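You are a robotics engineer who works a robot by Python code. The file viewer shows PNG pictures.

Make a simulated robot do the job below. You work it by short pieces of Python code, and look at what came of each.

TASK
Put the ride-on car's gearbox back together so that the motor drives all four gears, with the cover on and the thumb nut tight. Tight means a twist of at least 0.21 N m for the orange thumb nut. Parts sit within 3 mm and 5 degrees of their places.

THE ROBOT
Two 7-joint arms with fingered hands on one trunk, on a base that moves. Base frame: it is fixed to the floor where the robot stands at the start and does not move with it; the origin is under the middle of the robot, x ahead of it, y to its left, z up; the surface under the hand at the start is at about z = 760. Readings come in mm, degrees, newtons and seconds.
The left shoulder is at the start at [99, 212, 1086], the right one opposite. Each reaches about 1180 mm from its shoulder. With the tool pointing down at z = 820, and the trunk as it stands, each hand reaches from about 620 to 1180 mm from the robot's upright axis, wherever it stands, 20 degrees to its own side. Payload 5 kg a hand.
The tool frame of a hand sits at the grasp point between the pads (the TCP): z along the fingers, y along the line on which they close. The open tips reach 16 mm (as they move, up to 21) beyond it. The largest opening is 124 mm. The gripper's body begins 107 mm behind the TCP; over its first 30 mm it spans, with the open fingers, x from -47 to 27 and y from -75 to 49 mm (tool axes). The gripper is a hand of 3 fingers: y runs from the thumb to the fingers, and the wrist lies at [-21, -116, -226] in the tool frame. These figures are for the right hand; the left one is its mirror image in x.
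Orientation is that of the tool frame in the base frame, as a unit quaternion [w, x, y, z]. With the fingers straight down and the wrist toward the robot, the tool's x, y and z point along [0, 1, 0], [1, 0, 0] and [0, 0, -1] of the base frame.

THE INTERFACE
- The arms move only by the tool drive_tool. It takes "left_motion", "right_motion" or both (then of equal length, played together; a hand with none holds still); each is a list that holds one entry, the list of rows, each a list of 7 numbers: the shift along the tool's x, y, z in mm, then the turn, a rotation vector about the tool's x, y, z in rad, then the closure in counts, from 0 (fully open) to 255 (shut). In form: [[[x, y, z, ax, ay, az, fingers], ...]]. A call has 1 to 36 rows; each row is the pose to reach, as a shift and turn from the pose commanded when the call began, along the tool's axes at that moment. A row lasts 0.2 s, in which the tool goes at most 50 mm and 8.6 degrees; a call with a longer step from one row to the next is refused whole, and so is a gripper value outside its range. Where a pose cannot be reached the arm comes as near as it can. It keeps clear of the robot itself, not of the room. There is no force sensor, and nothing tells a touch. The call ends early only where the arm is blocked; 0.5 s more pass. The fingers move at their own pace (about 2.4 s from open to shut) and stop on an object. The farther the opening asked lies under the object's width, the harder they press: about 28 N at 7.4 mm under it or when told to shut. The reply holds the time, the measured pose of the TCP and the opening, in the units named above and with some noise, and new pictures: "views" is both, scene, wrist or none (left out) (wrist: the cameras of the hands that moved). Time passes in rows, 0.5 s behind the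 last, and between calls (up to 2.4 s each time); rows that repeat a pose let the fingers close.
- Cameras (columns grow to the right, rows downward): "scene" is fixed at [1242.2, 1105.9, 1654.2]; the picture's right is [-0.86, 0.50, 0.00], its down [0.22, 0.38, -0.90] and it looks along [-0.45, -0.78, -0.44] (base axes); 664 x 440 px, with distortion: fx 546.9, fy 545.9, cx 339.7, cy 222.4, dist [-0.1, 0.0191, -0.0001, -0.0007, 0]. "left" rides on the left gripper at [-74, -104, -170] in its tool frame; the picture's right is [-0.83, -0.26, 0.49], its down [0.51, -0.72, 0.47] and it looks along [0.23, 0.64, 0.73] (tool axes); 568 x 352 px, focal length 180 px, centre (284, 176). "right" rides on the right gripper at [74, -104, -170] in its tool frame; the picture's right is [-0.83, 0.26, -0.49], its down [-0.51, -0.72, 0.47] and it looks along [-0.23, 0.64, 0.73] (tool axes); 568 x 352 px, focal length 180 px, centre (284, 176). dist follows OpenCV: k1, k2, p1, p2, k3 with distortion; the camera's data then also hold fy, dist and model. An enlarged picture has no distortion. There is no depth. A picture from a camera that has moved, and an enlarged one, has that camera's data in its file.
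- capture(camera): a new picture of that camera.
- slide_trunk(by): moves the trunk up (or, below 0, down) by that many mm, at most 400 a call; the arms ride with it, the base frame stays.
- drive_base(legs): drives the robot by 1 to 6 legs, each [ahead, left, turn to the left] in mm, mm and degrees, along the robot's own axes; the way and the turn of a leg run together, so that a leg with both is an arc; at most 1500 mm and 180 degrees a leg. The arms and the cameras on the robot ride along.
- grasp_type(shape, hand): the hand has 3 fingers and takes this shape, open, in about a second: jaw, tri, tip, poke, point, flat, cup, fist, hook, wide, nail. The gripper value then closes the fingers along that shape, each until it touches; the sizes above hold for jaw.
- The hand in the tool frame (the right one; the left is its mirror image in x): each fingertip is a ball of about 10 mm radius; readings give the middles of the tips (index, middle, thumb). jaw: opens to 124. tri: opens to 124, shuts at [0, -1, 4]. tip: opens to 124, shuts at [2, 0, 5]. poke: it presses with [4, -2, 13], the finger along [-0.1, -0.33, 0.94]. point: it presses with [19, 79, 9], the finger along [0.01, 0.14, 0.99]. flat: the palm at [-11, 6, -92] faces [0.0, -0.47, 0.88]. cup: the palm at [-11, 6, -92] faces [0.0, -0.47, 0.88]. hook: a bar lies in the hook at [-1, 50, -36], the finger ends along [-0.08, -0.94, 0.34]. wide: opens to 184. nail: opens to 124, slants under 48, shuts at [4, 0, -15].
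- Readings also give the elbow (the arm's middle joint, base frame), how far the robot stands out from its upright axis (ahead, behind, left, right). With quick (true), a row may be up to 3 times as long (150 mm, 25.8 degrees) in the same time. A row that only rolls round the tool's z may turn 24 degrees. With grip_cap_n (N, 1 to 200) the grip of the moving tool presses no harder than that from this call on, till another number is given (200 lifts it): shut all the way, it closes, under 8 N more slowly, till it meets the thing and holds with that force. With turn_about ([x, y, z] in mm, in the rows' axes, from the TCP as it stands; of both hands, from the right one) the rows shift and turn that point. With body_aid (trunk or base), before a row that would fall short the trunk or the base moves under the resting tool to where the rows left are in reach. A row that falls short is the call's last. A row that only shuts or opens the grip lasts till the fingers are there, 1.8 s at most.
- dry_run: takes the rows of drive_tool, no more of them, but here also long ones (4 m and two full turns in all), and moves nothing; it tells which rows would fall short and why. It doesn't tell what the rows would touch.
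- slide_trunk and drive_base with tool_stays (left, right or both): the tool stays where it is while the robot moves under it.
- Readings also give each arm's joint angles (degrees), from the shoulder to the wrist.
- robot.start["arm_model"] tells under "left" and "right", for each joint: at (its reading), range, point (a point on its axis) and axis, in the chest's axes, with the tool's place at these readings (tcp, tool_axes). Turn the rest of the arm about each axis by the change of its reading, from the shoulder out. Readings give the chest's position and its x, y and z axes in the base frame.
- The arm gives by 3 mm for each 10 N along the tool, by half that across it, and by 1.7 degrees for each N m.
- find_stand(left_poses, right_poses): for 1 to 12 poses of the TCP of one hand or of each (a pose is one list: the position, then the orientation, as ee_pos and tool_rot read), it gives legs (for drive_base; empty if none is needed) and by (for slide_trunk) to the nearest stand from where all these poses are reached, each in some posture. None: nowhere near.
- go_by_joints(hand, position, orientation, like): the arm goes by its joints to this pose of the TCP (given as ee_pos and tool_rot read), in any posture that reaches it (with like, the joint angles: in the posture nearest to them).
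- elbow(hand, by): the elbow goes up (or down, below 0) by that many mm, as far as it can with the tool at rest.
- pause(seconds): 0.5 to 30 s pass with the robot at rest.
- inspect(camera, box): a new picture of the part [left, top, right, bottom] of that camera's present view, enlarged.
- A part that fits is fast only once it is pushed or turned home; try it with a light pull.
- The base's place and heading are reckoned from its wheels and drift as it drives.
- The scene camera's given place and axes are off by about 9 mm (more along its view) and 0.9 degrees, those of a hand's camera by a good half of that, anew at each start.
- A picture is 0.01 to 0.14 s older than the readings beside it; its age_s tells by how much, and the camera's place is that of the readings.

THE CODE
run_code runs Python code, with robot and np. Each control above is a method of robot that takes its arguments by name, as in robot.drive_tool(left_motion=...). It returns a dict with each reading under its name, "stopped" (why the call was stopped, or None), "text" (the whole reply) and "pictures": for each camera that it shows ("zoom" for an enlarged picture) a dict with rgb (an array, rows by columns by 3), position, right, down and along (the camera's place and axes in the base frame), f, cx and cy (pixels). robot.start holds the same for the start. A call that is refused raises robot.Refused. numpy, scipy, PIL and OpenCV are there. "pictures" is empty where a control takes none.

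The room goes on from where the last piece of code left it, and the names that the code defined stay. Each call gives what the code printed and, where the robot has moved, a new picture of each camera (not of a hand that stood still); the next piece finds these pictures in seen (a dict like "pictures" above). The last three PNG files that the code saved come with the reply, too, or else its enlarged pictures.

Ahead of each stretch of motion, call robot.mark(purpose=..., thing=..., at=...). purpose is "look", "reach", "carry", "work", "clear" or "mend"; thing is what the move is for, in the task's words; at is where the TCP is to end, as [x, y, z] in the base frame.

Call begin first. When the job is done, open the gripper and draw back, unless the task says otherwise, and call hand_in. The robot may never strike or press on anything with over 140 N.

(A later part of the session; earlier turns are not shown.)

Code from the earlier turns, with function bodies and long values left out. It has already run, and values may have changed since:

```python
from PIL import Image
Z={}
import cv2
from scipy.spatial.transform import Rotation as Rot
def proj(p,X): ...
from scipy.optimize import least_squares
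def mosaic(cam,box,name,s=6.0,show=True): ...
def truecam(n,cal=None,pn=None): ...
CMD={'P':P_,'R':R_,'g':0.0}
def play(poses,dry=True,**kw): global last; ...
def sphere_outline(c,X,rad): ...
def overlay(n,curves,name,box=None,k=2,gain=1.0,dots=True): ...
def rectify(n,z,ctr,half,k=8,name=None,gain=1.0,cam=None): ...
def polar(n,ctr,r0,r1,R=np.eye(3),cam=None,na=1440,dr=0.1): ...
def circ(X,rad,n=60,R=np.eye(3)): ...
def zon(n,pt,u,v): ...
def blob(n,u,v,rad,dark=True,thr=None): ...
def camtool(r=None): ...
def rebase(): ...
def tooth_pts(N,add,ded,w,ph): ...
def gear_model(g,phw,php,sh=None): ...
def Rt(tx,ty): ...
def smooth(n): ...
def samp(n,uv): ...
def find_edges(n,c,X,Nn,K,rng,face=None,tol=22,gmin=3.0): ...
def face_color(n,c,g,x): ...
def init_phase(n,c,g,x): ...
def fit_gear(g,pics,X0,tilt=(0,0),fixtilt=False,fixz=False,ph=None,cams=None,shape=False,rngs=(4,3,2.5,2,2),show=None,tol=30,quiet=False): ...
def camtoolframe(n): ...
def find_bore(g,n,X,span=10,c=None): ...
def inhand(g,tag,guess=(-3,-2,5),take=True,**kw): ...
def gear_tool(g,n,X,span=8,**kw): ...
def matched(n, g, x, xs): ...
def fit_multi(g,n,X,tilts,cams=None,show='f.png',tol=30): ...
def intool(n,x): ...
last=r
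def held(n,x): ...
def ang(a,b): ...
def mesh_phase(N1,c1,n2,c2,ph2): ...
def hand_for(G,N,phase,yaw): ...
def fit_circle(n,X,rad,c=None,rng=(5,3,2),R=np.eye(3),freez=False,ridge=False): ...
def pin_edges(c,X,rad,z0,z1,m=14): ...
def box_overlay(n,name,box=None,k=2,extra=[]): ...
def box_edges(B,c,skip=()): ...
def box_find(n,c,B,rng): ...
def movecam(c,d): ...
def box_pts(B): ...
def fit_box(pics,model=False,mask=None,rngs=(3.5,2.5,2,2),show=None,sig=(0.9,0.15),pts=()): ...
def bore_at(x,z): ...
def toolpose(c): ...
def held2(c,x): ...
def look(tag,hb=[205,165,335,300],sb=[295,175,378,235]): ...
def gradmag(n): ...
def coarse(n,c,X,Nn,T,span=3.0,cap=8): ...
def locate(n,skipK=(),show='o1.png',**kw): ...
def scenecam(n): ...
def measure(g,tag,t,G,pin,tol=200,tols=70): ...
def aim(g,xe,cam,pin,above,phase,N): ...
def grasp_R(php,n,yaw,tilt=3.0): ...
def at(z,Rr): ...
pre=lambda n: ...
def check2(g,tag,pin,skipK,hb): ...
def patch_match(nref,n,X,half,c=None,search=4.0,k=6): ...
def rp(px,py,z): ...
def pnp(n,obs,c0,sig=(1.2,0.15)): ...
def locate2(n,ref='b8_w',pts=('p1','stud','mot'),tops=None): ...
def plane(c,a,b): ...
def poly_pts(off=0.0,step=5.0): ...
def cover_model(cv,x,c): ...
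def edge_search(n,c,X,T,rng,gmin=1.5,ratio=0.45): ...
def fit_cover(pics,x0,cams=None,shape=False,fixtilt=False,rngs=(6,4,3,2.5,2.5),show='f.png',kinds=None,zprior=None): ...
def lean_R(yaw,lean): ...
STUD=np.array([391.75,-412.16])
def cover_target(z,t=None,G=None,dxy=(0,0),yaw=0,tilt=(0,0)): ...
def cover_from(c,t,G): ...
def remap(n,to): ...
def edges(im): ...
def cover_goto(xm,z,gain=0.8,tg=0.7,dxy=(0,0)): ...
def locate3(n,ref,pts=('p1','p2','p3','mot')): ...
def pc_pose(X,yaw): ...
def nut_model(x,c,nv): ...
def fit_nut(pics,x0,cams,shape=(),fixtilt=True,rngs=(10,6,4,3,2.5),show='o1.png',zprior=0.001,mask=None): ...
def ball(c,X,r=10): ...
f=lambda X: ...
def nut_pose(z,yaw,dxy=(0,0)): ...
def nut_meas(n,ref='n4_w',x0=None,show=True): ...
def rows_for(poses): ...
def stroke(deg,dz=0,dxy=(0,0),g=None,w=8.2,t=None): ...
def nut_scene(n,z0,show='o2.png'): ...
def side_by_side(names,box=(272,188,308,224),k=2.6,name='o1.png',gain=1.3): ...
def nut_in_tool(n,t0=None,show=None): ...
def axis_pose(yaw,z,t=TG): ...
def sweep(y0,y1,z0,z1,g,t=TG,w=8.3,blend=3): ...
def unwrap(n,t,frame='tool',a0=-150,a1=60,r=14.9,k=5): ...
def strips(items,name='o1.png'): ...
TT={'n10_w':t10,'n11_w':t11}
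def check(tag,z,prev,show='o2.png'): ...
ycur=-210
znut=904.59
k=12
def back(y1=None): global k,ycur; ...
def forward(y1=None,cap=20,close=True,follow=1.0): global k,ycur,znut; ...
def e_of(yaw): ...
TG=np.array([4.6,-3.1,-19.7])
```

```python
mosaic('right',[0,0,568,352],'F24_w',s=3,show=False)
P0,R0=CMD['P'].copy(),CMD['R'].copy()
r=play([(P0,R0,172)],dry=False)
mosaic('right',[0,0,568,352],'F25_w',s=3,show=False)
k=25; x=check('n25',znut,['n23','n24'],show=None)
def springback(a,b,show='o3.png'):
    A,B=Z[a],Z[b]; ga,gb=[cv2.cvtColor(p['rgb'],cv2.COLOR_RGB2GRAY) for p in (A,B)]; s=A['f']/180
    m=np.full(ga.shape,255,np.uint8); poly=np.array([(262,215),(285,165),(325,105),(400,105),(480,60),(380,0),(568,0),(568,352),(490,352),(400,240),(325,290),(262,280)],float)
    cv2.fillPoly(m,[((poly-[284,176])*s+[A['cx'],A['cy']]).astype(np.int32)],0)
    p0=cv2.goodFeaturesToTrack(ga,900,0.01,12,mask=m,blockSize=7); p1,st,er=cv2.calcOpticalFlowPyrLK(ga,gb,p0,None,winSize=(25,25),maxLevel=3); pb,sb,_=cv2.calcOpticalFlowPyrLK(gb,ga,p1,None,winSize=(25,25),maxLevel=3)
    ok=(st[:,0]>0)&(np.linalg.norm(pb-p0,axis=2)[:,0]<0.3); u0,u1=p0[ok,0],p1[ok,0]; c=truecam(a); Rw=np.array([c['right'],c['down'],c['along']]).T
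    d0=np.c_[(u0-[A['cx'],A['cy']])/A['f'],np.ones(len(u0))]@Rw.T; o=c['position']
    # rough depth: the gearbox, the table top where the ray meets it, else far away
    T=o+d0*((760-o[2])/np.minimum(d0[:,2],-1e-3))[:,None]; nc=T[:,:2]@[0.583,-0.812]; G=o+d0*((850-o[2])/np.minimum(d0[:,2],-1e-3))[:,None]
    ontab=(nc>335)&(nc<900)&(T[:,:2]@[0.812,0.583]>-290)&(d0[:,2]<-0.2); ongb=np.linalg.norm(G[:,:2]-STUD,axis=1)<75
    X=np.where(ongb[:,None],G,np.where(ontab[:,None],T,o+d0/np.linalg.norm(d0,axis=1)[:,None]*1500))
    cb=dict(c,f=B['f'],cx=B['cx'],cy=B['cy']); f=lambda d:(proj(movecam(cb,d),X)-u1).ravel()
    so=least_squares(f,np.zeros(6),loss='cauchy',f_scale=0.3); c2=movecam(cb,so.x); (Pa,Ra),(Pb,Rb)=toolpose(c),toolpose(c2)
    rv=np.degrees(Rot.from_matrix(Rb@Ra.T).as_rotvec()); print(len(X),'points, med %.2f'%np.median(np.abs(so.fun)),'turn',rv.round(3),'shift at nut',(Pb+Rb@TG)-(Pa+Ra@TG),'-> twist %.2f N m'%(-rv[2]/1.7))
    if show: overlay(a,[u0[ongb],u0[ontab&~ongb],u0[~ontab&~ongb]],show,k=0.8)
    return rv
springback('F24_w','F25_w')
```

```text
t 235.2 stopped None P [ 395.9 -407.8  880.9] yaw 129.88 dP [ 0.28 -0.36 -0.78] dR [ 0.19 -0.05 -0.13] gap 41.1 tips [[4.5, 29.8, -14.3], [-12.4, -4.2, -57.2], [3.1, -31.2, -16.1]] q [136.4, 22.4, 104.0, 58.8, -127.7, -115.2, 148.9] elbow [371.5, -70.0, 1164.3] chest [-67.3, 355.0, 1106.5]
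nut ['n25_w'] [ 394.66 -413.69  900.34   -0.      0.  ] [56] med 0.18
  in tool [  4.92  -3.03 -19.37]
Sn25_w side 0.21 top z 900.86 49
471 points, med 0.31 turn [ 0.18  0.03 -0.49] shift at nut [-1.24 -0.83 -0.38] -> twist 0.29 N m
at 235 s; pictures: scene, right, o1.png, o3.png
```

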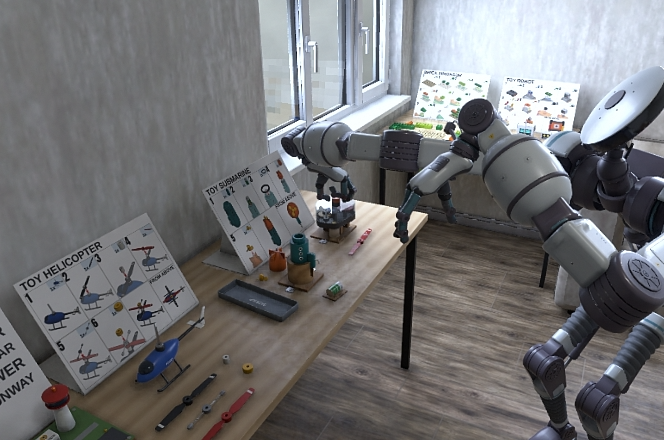

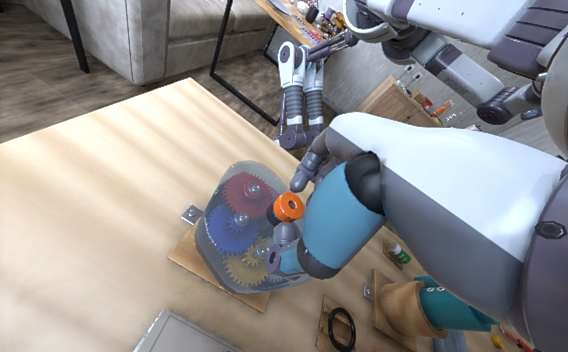

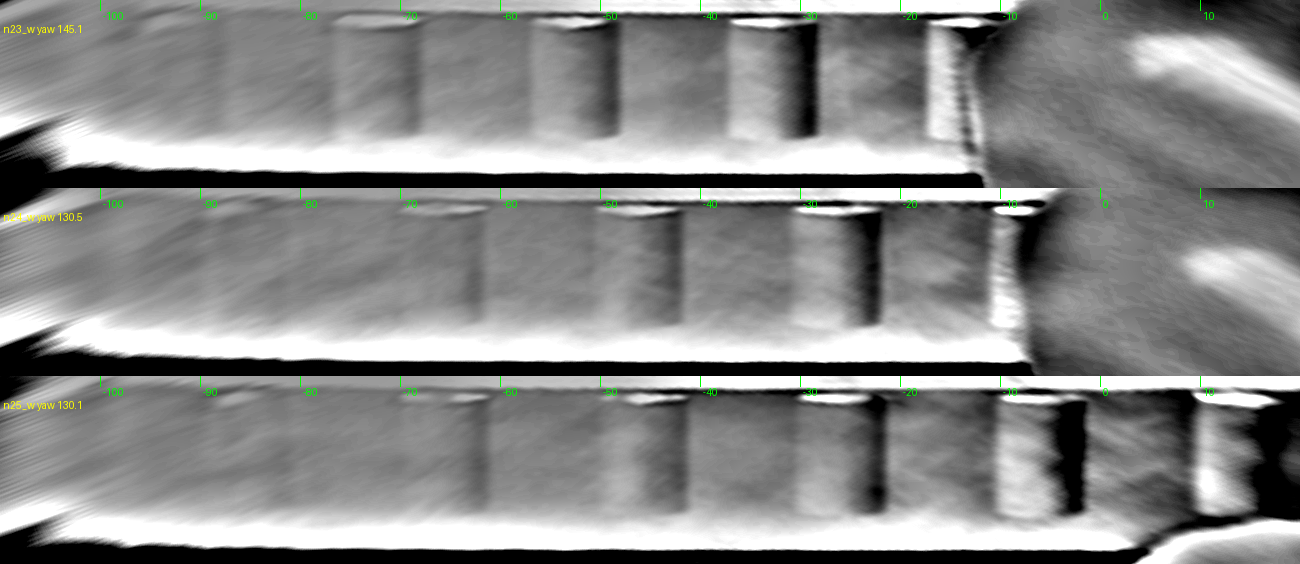

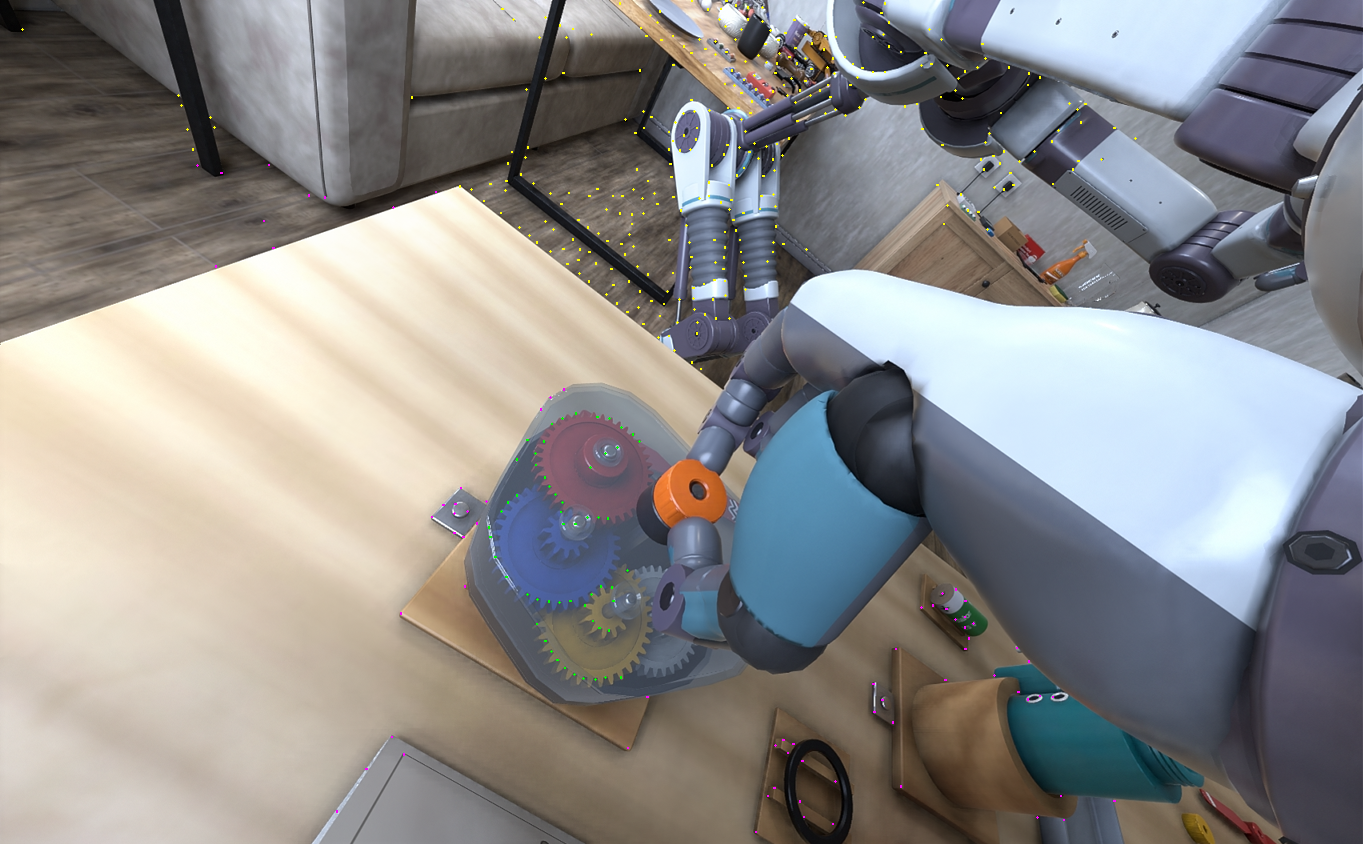

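```python
znut=900.88; TG=np.array([4.6,-3.1,-19.7])
ps=sweep(ycur,-170,znut,znut,172,t=TG,w=8.4)
robot.mark(purpose='reach',thing='orange thumb nut',at=[float(v) for v in ps[-1][0]])
r=play(ps,dry=True); ycur=-170; k=26
x=check('n26',znut,['n25'],show=None)
if np.abs(TT['n26_w']-TG).max()<2.2 and not r['stopped']:
    forward(-205,cap=24,follow=0.0)
    side_by_side(['n24_w',f'n{k}_w'],box=(258,172,318,240),k=2.1,name='o3.png')
```

```text
dry: every row is in reach
right fingertips at the last pose, as now bent (base frame): [[362.0, -418.0, 897.0], [395.0, -395.0, 937.0], [422.0, -407.0, 894.0]]
t 237.5 stopped None P [ 388.6 -409.6  879.7] yaw -170.10 dP [-0.69 -0.21 -2.09] dR [-0.25  0.23 -0.09] gap 41.0 tips [[4.5, 29.8, -14.3], [-12.4, -4.2, -57.2], [3.1, -31.2, -16.1]] q [136.8, 5.9, 102.8, 78.3, -144.8, -80.4, 96.2] elbow [413.7, 58.4, 1177.2] chest [-67.3, 354.4, 1104.9]
nut ['n26_w'] [ 395.12 -411.92  901.02   -0.     -0.  ] [52] med 0.23
  in tool [  3.53  -5.03 -19.58]
Sn26_w side 0.17 top z 900.88 73
t 240.6 stopped None P [ 389.6 -408.3  880.4] yaw 155.49 dP [-3.28 -0.7  -1.28] dR [-0.17  0.68  0.52] gap 14.9 tips [[4.4, 15.8, -13.5], [-11.4, -3.2, -70.9], [-2.7, -22.0, -16.0]] q [135.0, 15.7, 102.1, 64.7, -137.6, -104.7, 124.7] elbow [397.3, -21.2, 1160.5] chest [-68.0, 354.6, 1105.7]
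nut ['n27_w'] [ 396.19 -413.11  900.43   -0.     -0.  ] [43] med 0.30
  in tool [  2.26  -5.83 -18.96]
Sn27_w side -0.07 top z 900.87 61
drop 0.01 expected 0.00
at 241 s; pictures: scene, right, o2.png, o1.png, o3.png
```

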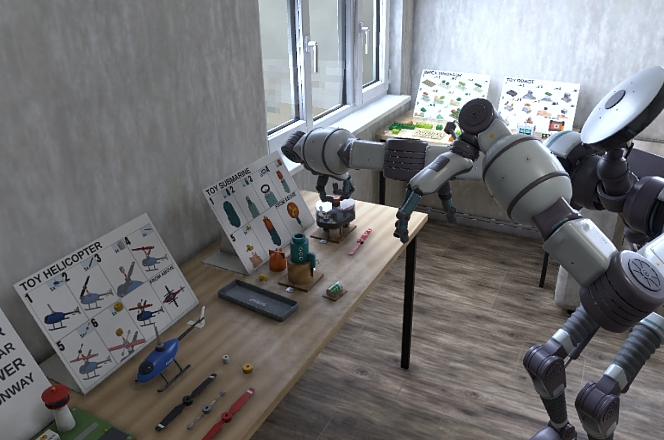

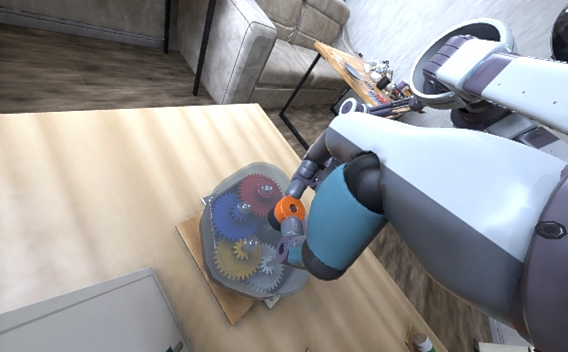

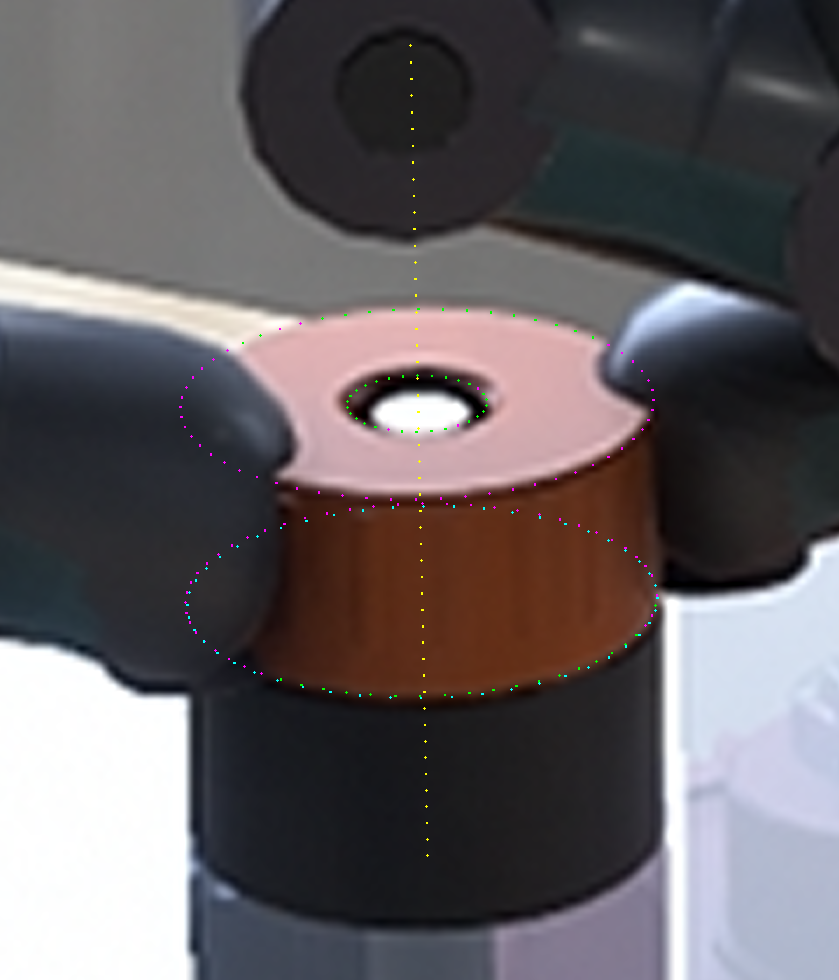

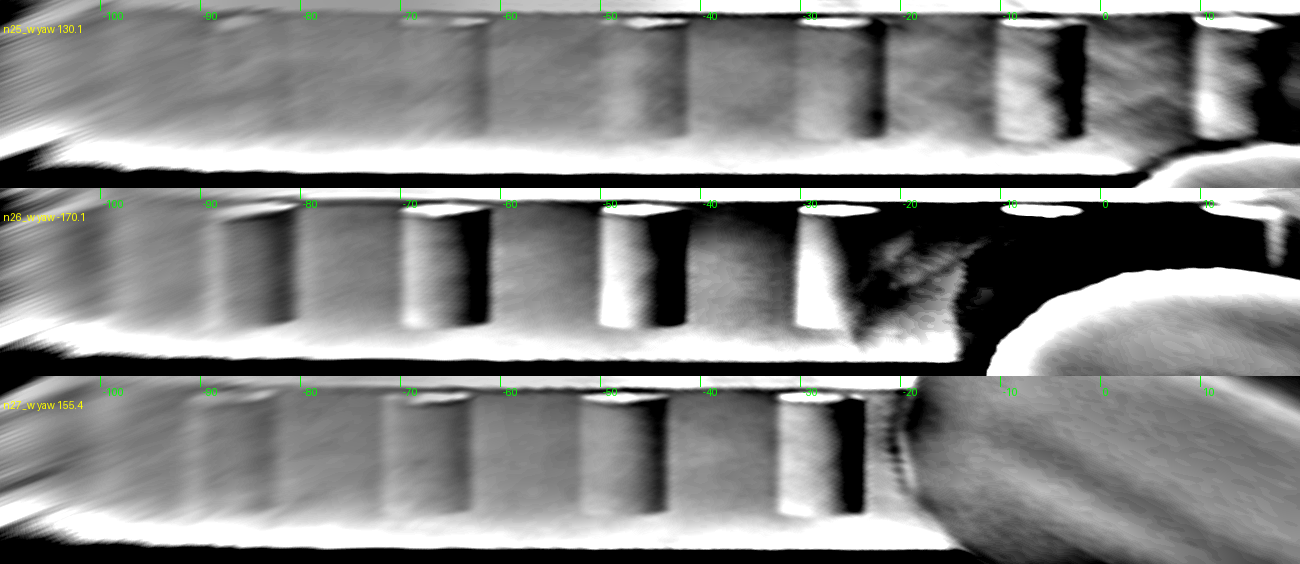

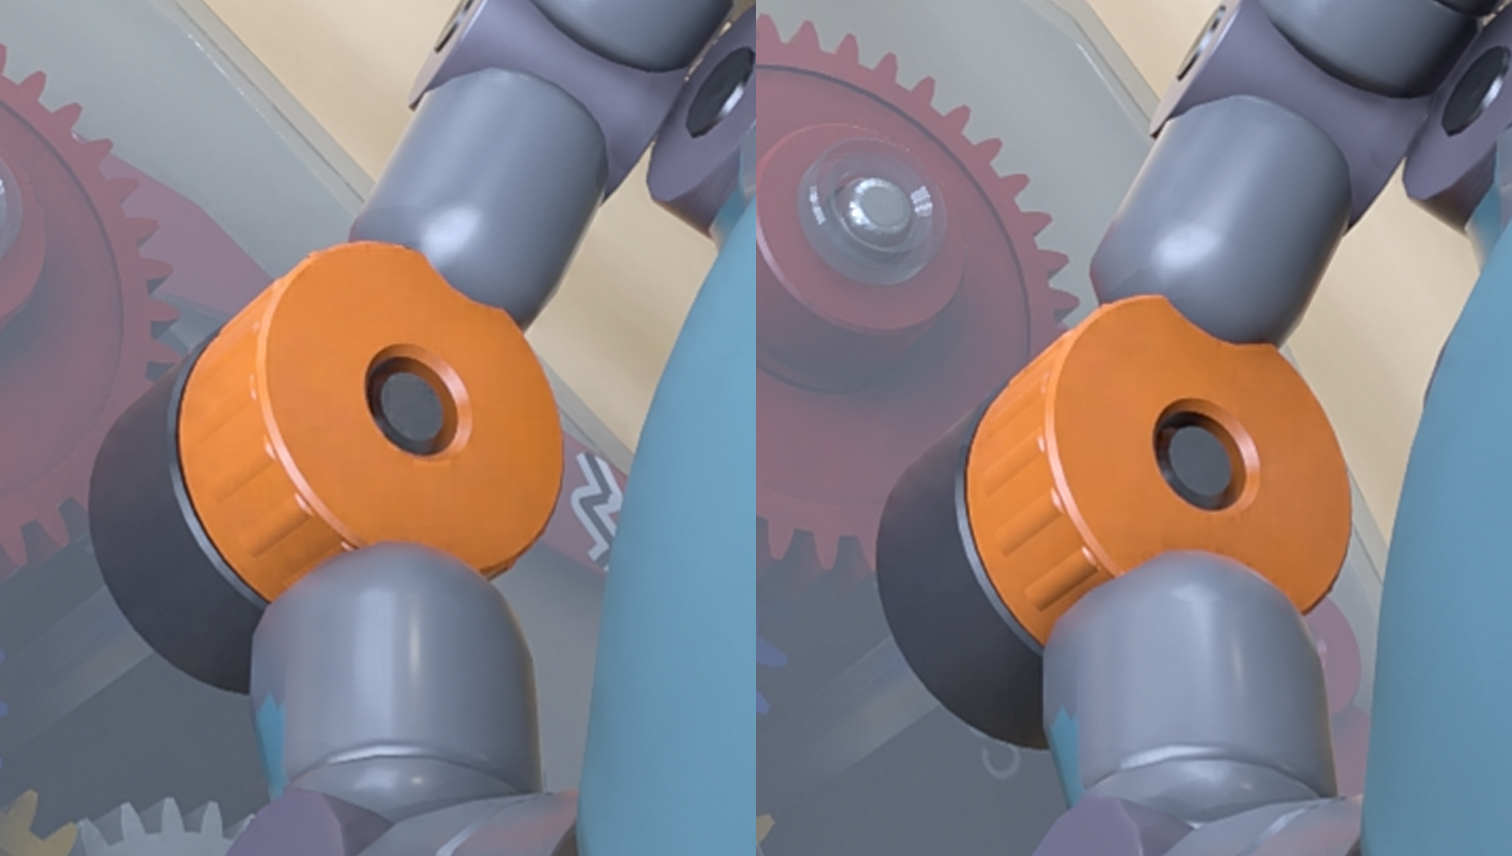

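```python
mosaic('right',[0,0,568,352],'F27_w',s=3,show=False)
P0,R0=CMD['P'].copy(),CMD['R'].copy()
robot.mark(purpose='clear',thing='orange thumb nut',at=[float(P0[0]-15),float(P0[1]+30),990.0])
r=play([(P0,R0,165)],dry=False)
mosaic('right',[0,0,568,352],'F28_w',s=3,show=False)
k=28; x=check('n28',znut,['n26','n27'])
springback('F27_w','F28_w',show=None)
mosaic('right',[185,145,335,300],'n28g_w')
```

```text
t 242.5 stopped None P [ 385.5 -402.7  880.4] yaw 154.61 dP [-7.38  4.9  -1.28] dR [ 1.01  0.1  -0.44] gap 47.0 tips [[3.5, 31.9, -14.2], [-11.3, -4.7, -56.7], [-1.5, -29.5, -16.8]] q [135.3, 15.9, 102.5, 65.4, -137.2, -105.3, 124.6] elbow [394.4, -21.1, 1161.8] chest [-69.9, 356.6, 1107.4]
nut ['n28_w'] [ 388.7  -410.35  904.6    -0.      0.  ] [22] med 0.57
  in tool [  4.85  -3.96 -24.23]
Sn28_w side 0.01 top z 900.86 60
353 points, med 0.31 turn [ 1.11 -0.62 -0.99] shift at nut [-4.23  4.9  -0.16] -> twist 0.59 N m
at 242 s; pictures: scene, right, o2.png, o1.png, n28g_w.png
```

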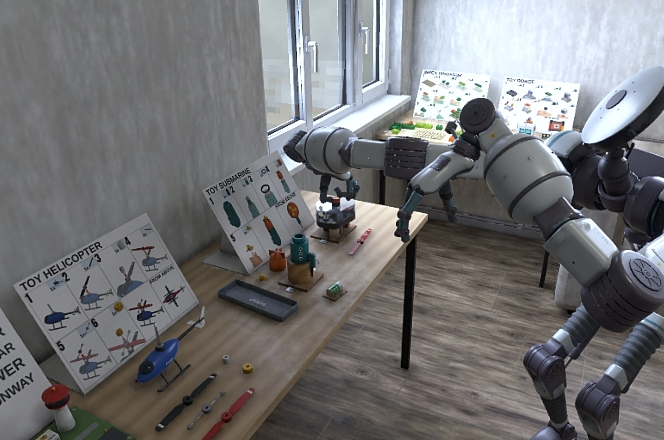

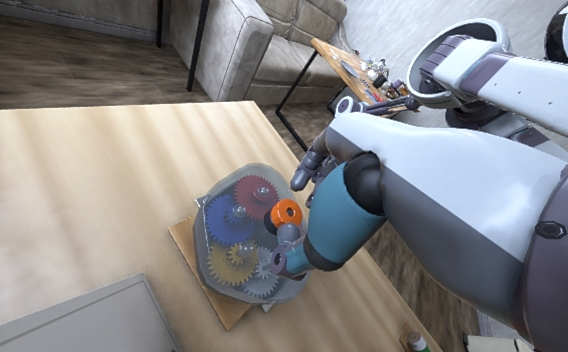

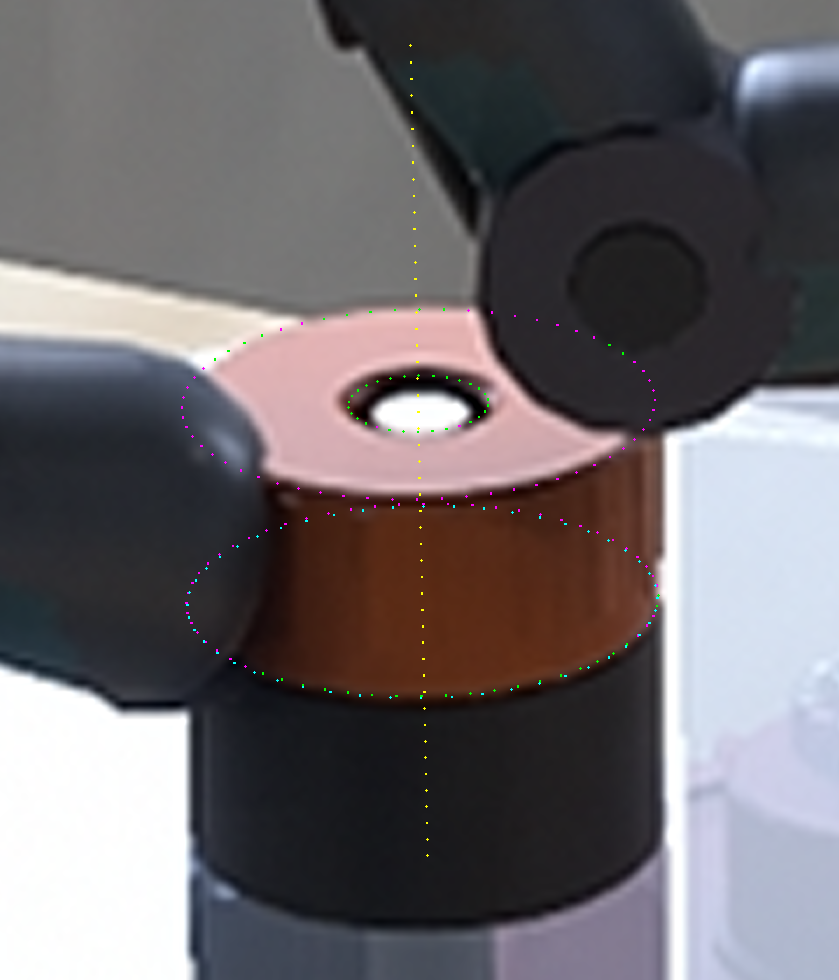

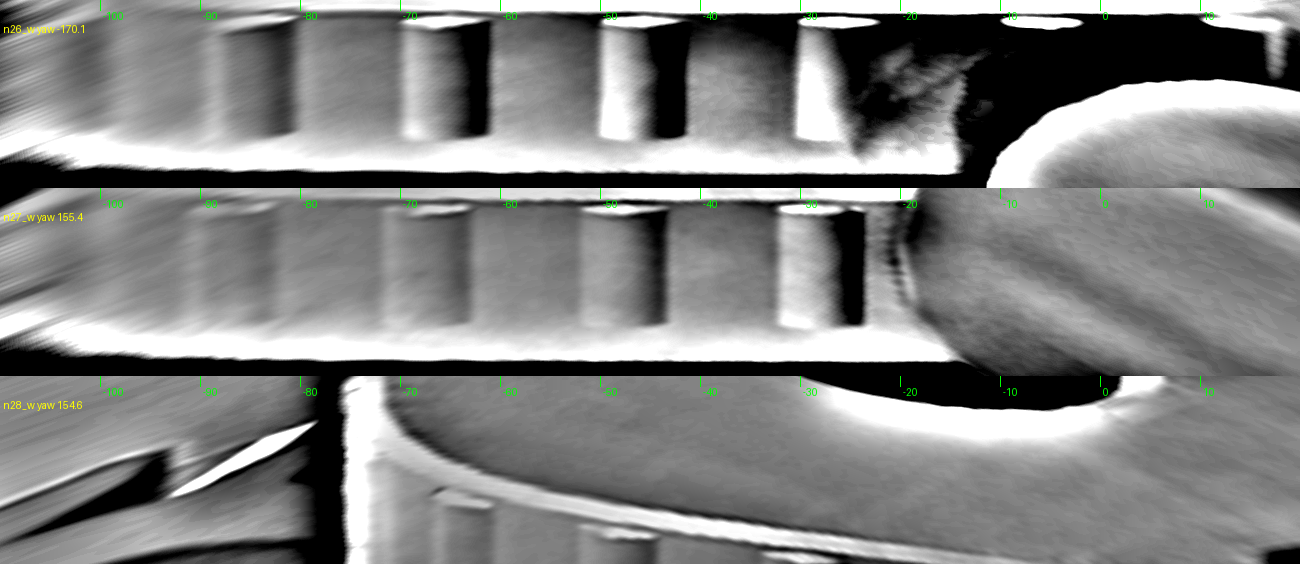

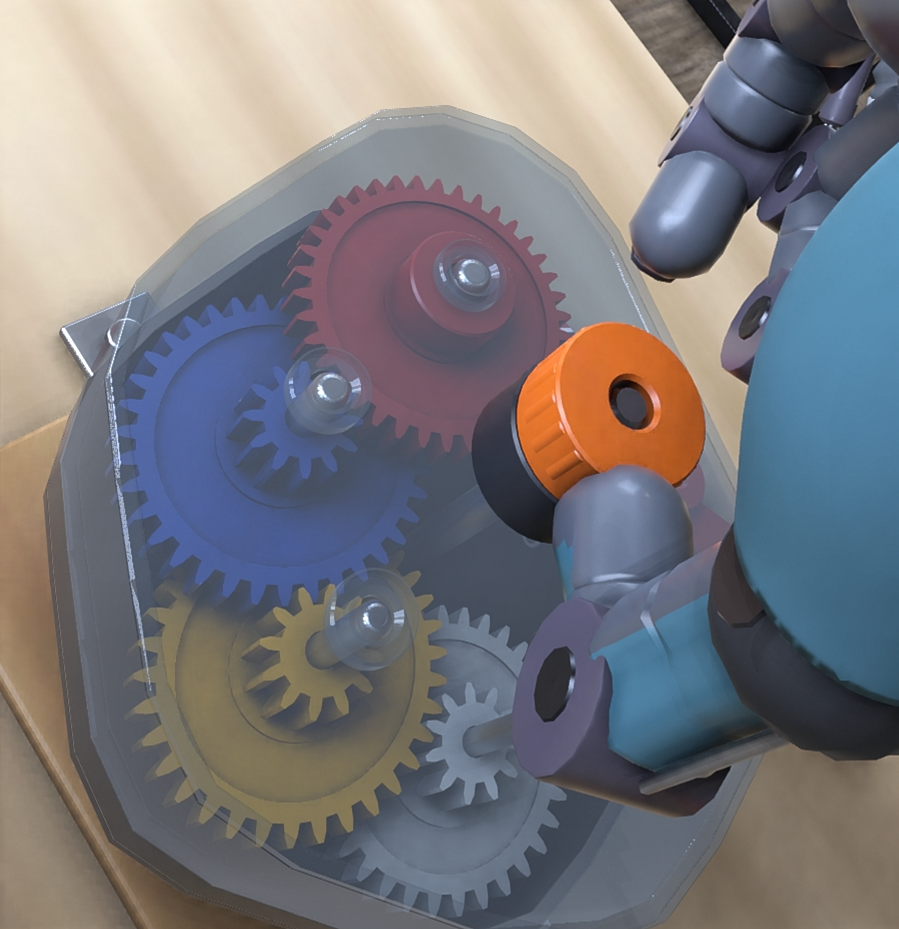

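```python
print(last['text'])
mosaic('scene',[322,190,348,212],'Sz',s=25,show=False)
im=Z['Sz']['rgb']; Image.fromarray(cv2.resize((255*(im/255.)**(1/2.0)).astype(np.uint8),None,fx=1.8,fy=1.8,interpolation=cv2.INTER_CUBIC)).save('o1.png')
side_by_side(['n24_w','n27_w','n28_w'],box=(262,185,312,245),k=1.9,name='o3.png',gain=1.6)
t=nut_in_tool('n28_w',np.array([4,-12,-19.]),show='o2.png')
```

```text
clock: 242.5
left_ee_pos: [537.1, 261.4, 1116.7]
left_tool_rot: [0.001, 0.707, 0.707, -0.001]
left_finger_gap: 123.7
left_shape: jaw
left_fingertips: [[-8.8, 70.8, 3.6], [15.9, 72.2, 4.3], [0.2, -71.8, 1.9]]
left_joint angles: [127.5, 16.0, -60.4, 107.0, 60.2, -114.5, 75.3]
left_elbow: [415.6, 670.0, 1127.4]
right_ee_pos: [385.5, -402.7, 880.4]
right_tool_rot: [-0.01, -0.534, 0.845, 0.03]
right_finger_gap: 47.0
right_shape: nail
right_fingertips: [[3.5, 31.9, -14.2], [-11.3, -4.7, -56.7], [-1.5, -29.5, -16.8]]
right_joint angles: [135.3, 15.9, 102.5, 65.4, -137.2, -105.3, 124.6]
right_elbow: [394.4, -21.1, 1161.8]
right joints allow a turn about the tool's z of: [40.0, -120.0]
trunk travel left (down, up): [-284.0, 280.0]
robot x, y, heading: [-152.3, 354.1, -0.4]
stands out: [781.0, 297.0, 397.0, 903.0]
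chest position: [-69.9, 356.6, 1107.4]
chest axes: [[0.8129, -0.0002, -0.5824], [-0.0006, 1.0, -0.0011], [0.5824, 0.0012, 0.8129]]
nut ['n28_w'] [ 396.02 -413.64  899.85   -0.     -0.  ] [51] med 0.24
  in tool [  4.75 -12.26 -19.97]
at 242 s; pictures: o1.png, o3.png, o2.png
```

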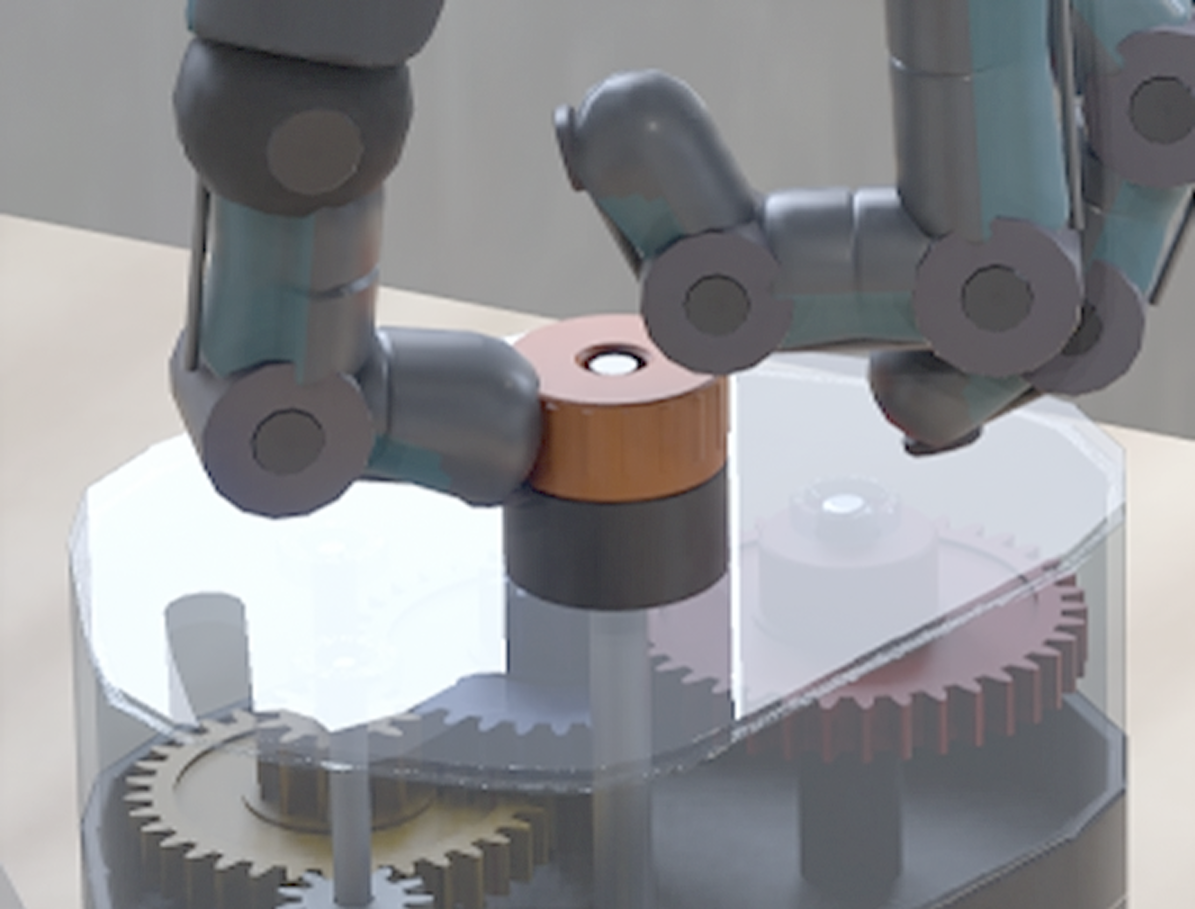

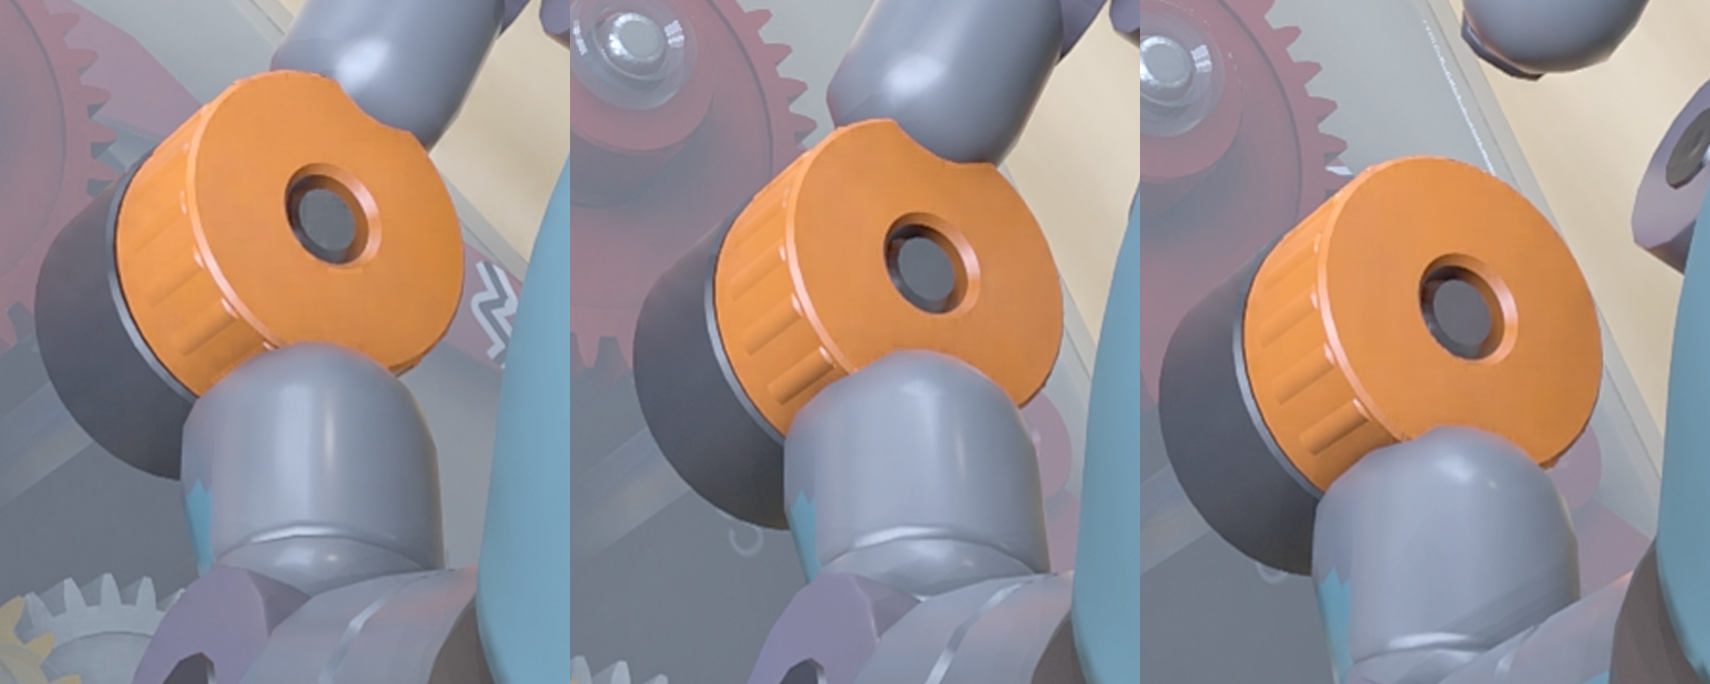

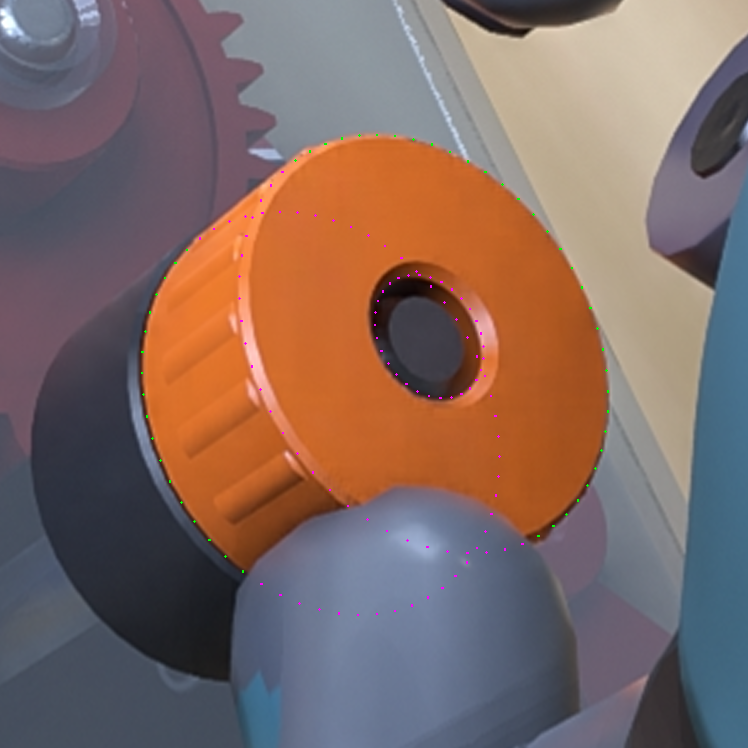

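```python
P0,R0=CMD['P'].copy(),CMD['R'].copy(); out=-R0[:,1].copy(); out[2]=0; out/=np.linalg.norm(out)
robot.mark(purpose='mend',thing='orange thumb nut',at=[float(v) for v in P0+5*out])
r=play([(P0+out*s,R0,165) for s in (1.5,3,4.2,5)],dry=False)
def closeup(tag,t0):
    mosaic('right',[230,160,330,260],tag+'_w',show=False); mosaic('scene',[305,175,368,235],'S'+tag+'_w',s=8,show=False)
    TT[tag+'_w']=nut_in_tool(tag+'_w',np.array(t0)); nut_scene('S'+tag+'_w',900.86,None)
    mosaic('scene',[322,190,348,212],'Sz',s=25,show=False)
    im=Z['Sz']['rgb']; Image.fromarray(cv2.resize((255*(im/255.)**(1/2.0)).astype(np.uint8),None,fx=1.5,fy=1.5,interpolation=cv2.INTER_CUBIC)).save('o1.png')
closeup('n29',[4.7,-6,-19.8])
side_by_side(['n28_w','n29_w'],box=(262,180,314,245),k=2.2,name='o3.png',gain=1.6)
```

```text
t 243.8 stopped None P [ 389.5 -405.5  878.9] yaw 154.45 dP [-7.91  4.22 -2.78] dR [ 0.97 -0.06 -0.6 ] gap 47.0 tips [[3.5, 31.9, -14.2], [-11.3, -4.7, -56.7], [-1.2, -25.8, -17.2]] q [135.0, 16.3, 102.6, 64.4, -136.8, -105.7, 125.1] elbow [396.4, -24.8, 1160.6] chest [-69.8, 356.5, 1107.3]
nut ['n29_w'] [ 394.53 -412.68  899.94   -0.     -0.  ] [51] med 0.19
  in tool [  4.25  -7.73 -21.68]
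Sn29_w side -0.08 top z 900.81 42
at 244 s; pictures: scene, right, o1.png, o3.png
```

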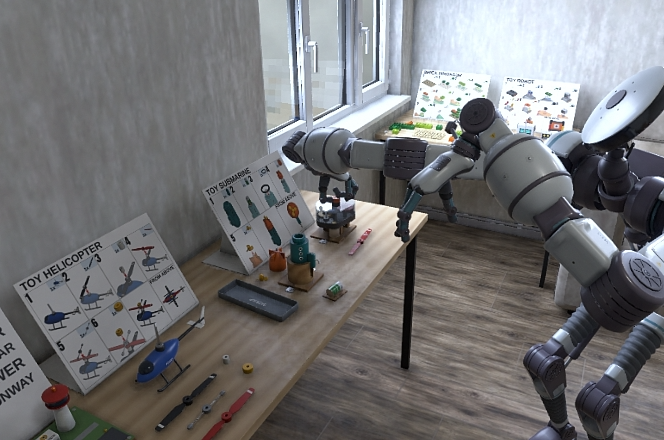

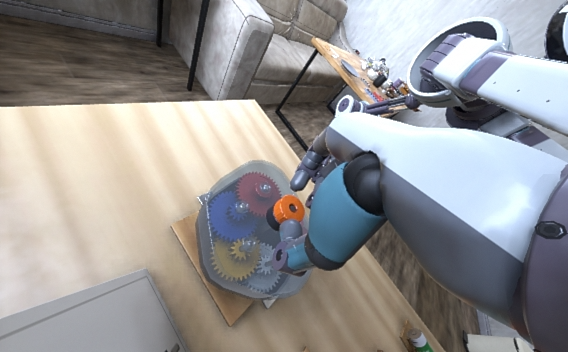

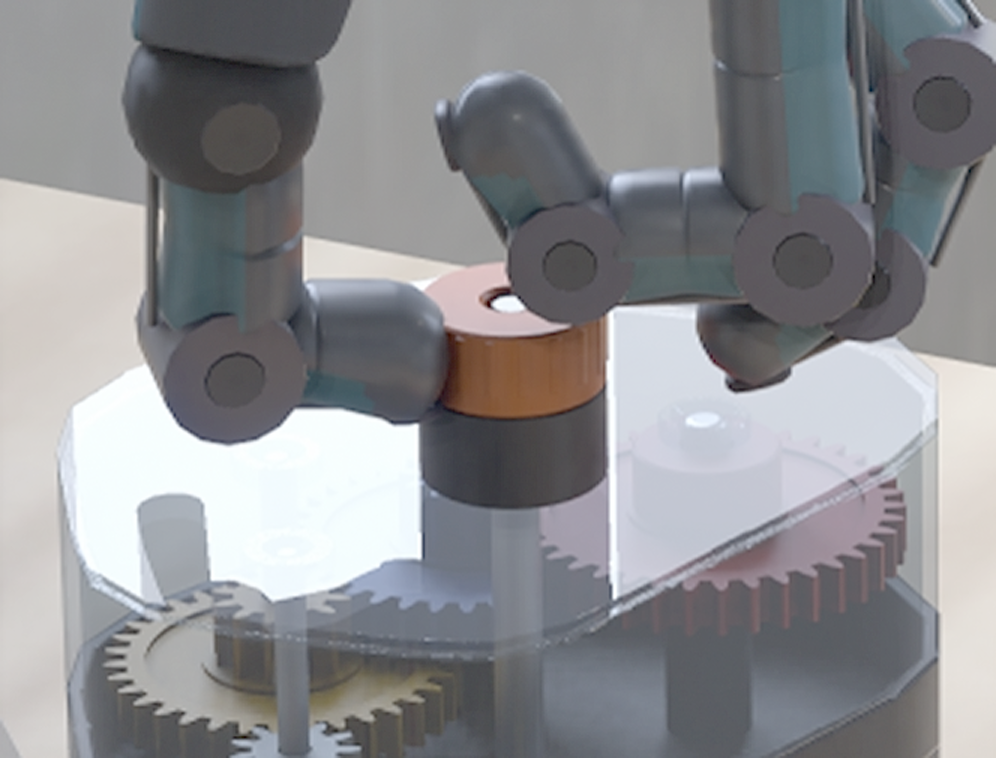

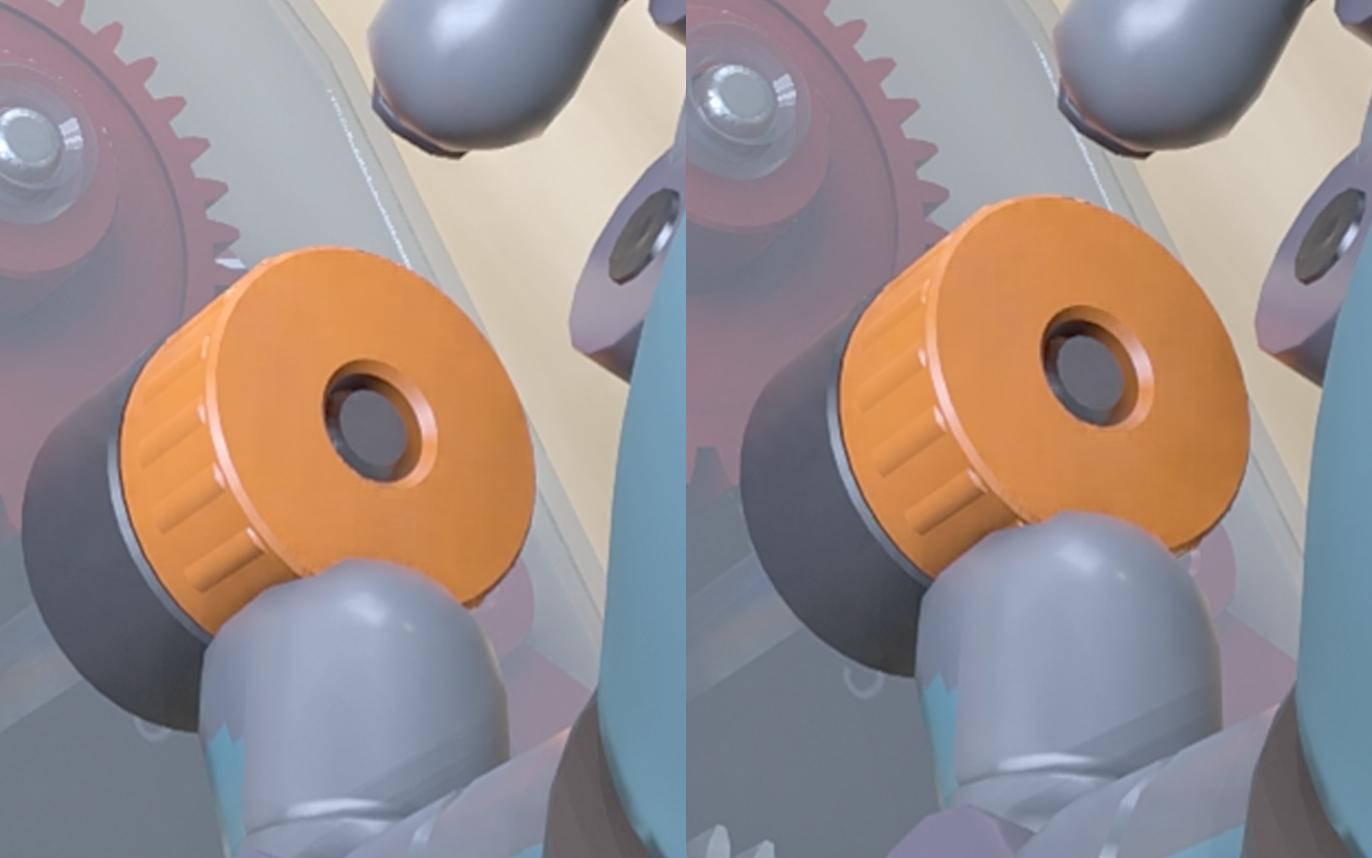

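```python
P0,R0=CMD['P'].copy(),CMD['R'].copy()
r=play([(P0,R0,165)]*3,dry=False,grip_cap_n=200)
closeup('n30',[4.4,-7,-21])
side_by_side(['n29_w','n30_w'],box=(262,180,314,245),k=2.2,name='o3.png',gain=1.6)
```

```text
t 244.8 stopped None P [ 389.8 -405.   879. ] yaw 154.61 dP [-7.61  4.72 -2.68] dR [ 0.97 -0.06 -0.44] gap 46.7 tips [[3.5, 31.9, -14.2], [-11.3, -4.7, -56.7], [-1.5, -25.8, -18.4]] q [135.0, 16.3, 102.5, 64.4, -136.8, -105.6, 125.1] elbow [393.5, -24.1, 1161.5] chest [-69.7, 356.7, 1107.3]
nut ['n30_w'] [ 394.58 -412.68  899.85   -0.     -0.  ] [50] med 0.20
  in tool [  4.8   -7.61 -21.44]
Sn30_w side -0.08 top z 900.81 42
at 245 s; pictures: scene, o1.png, o3.png
```

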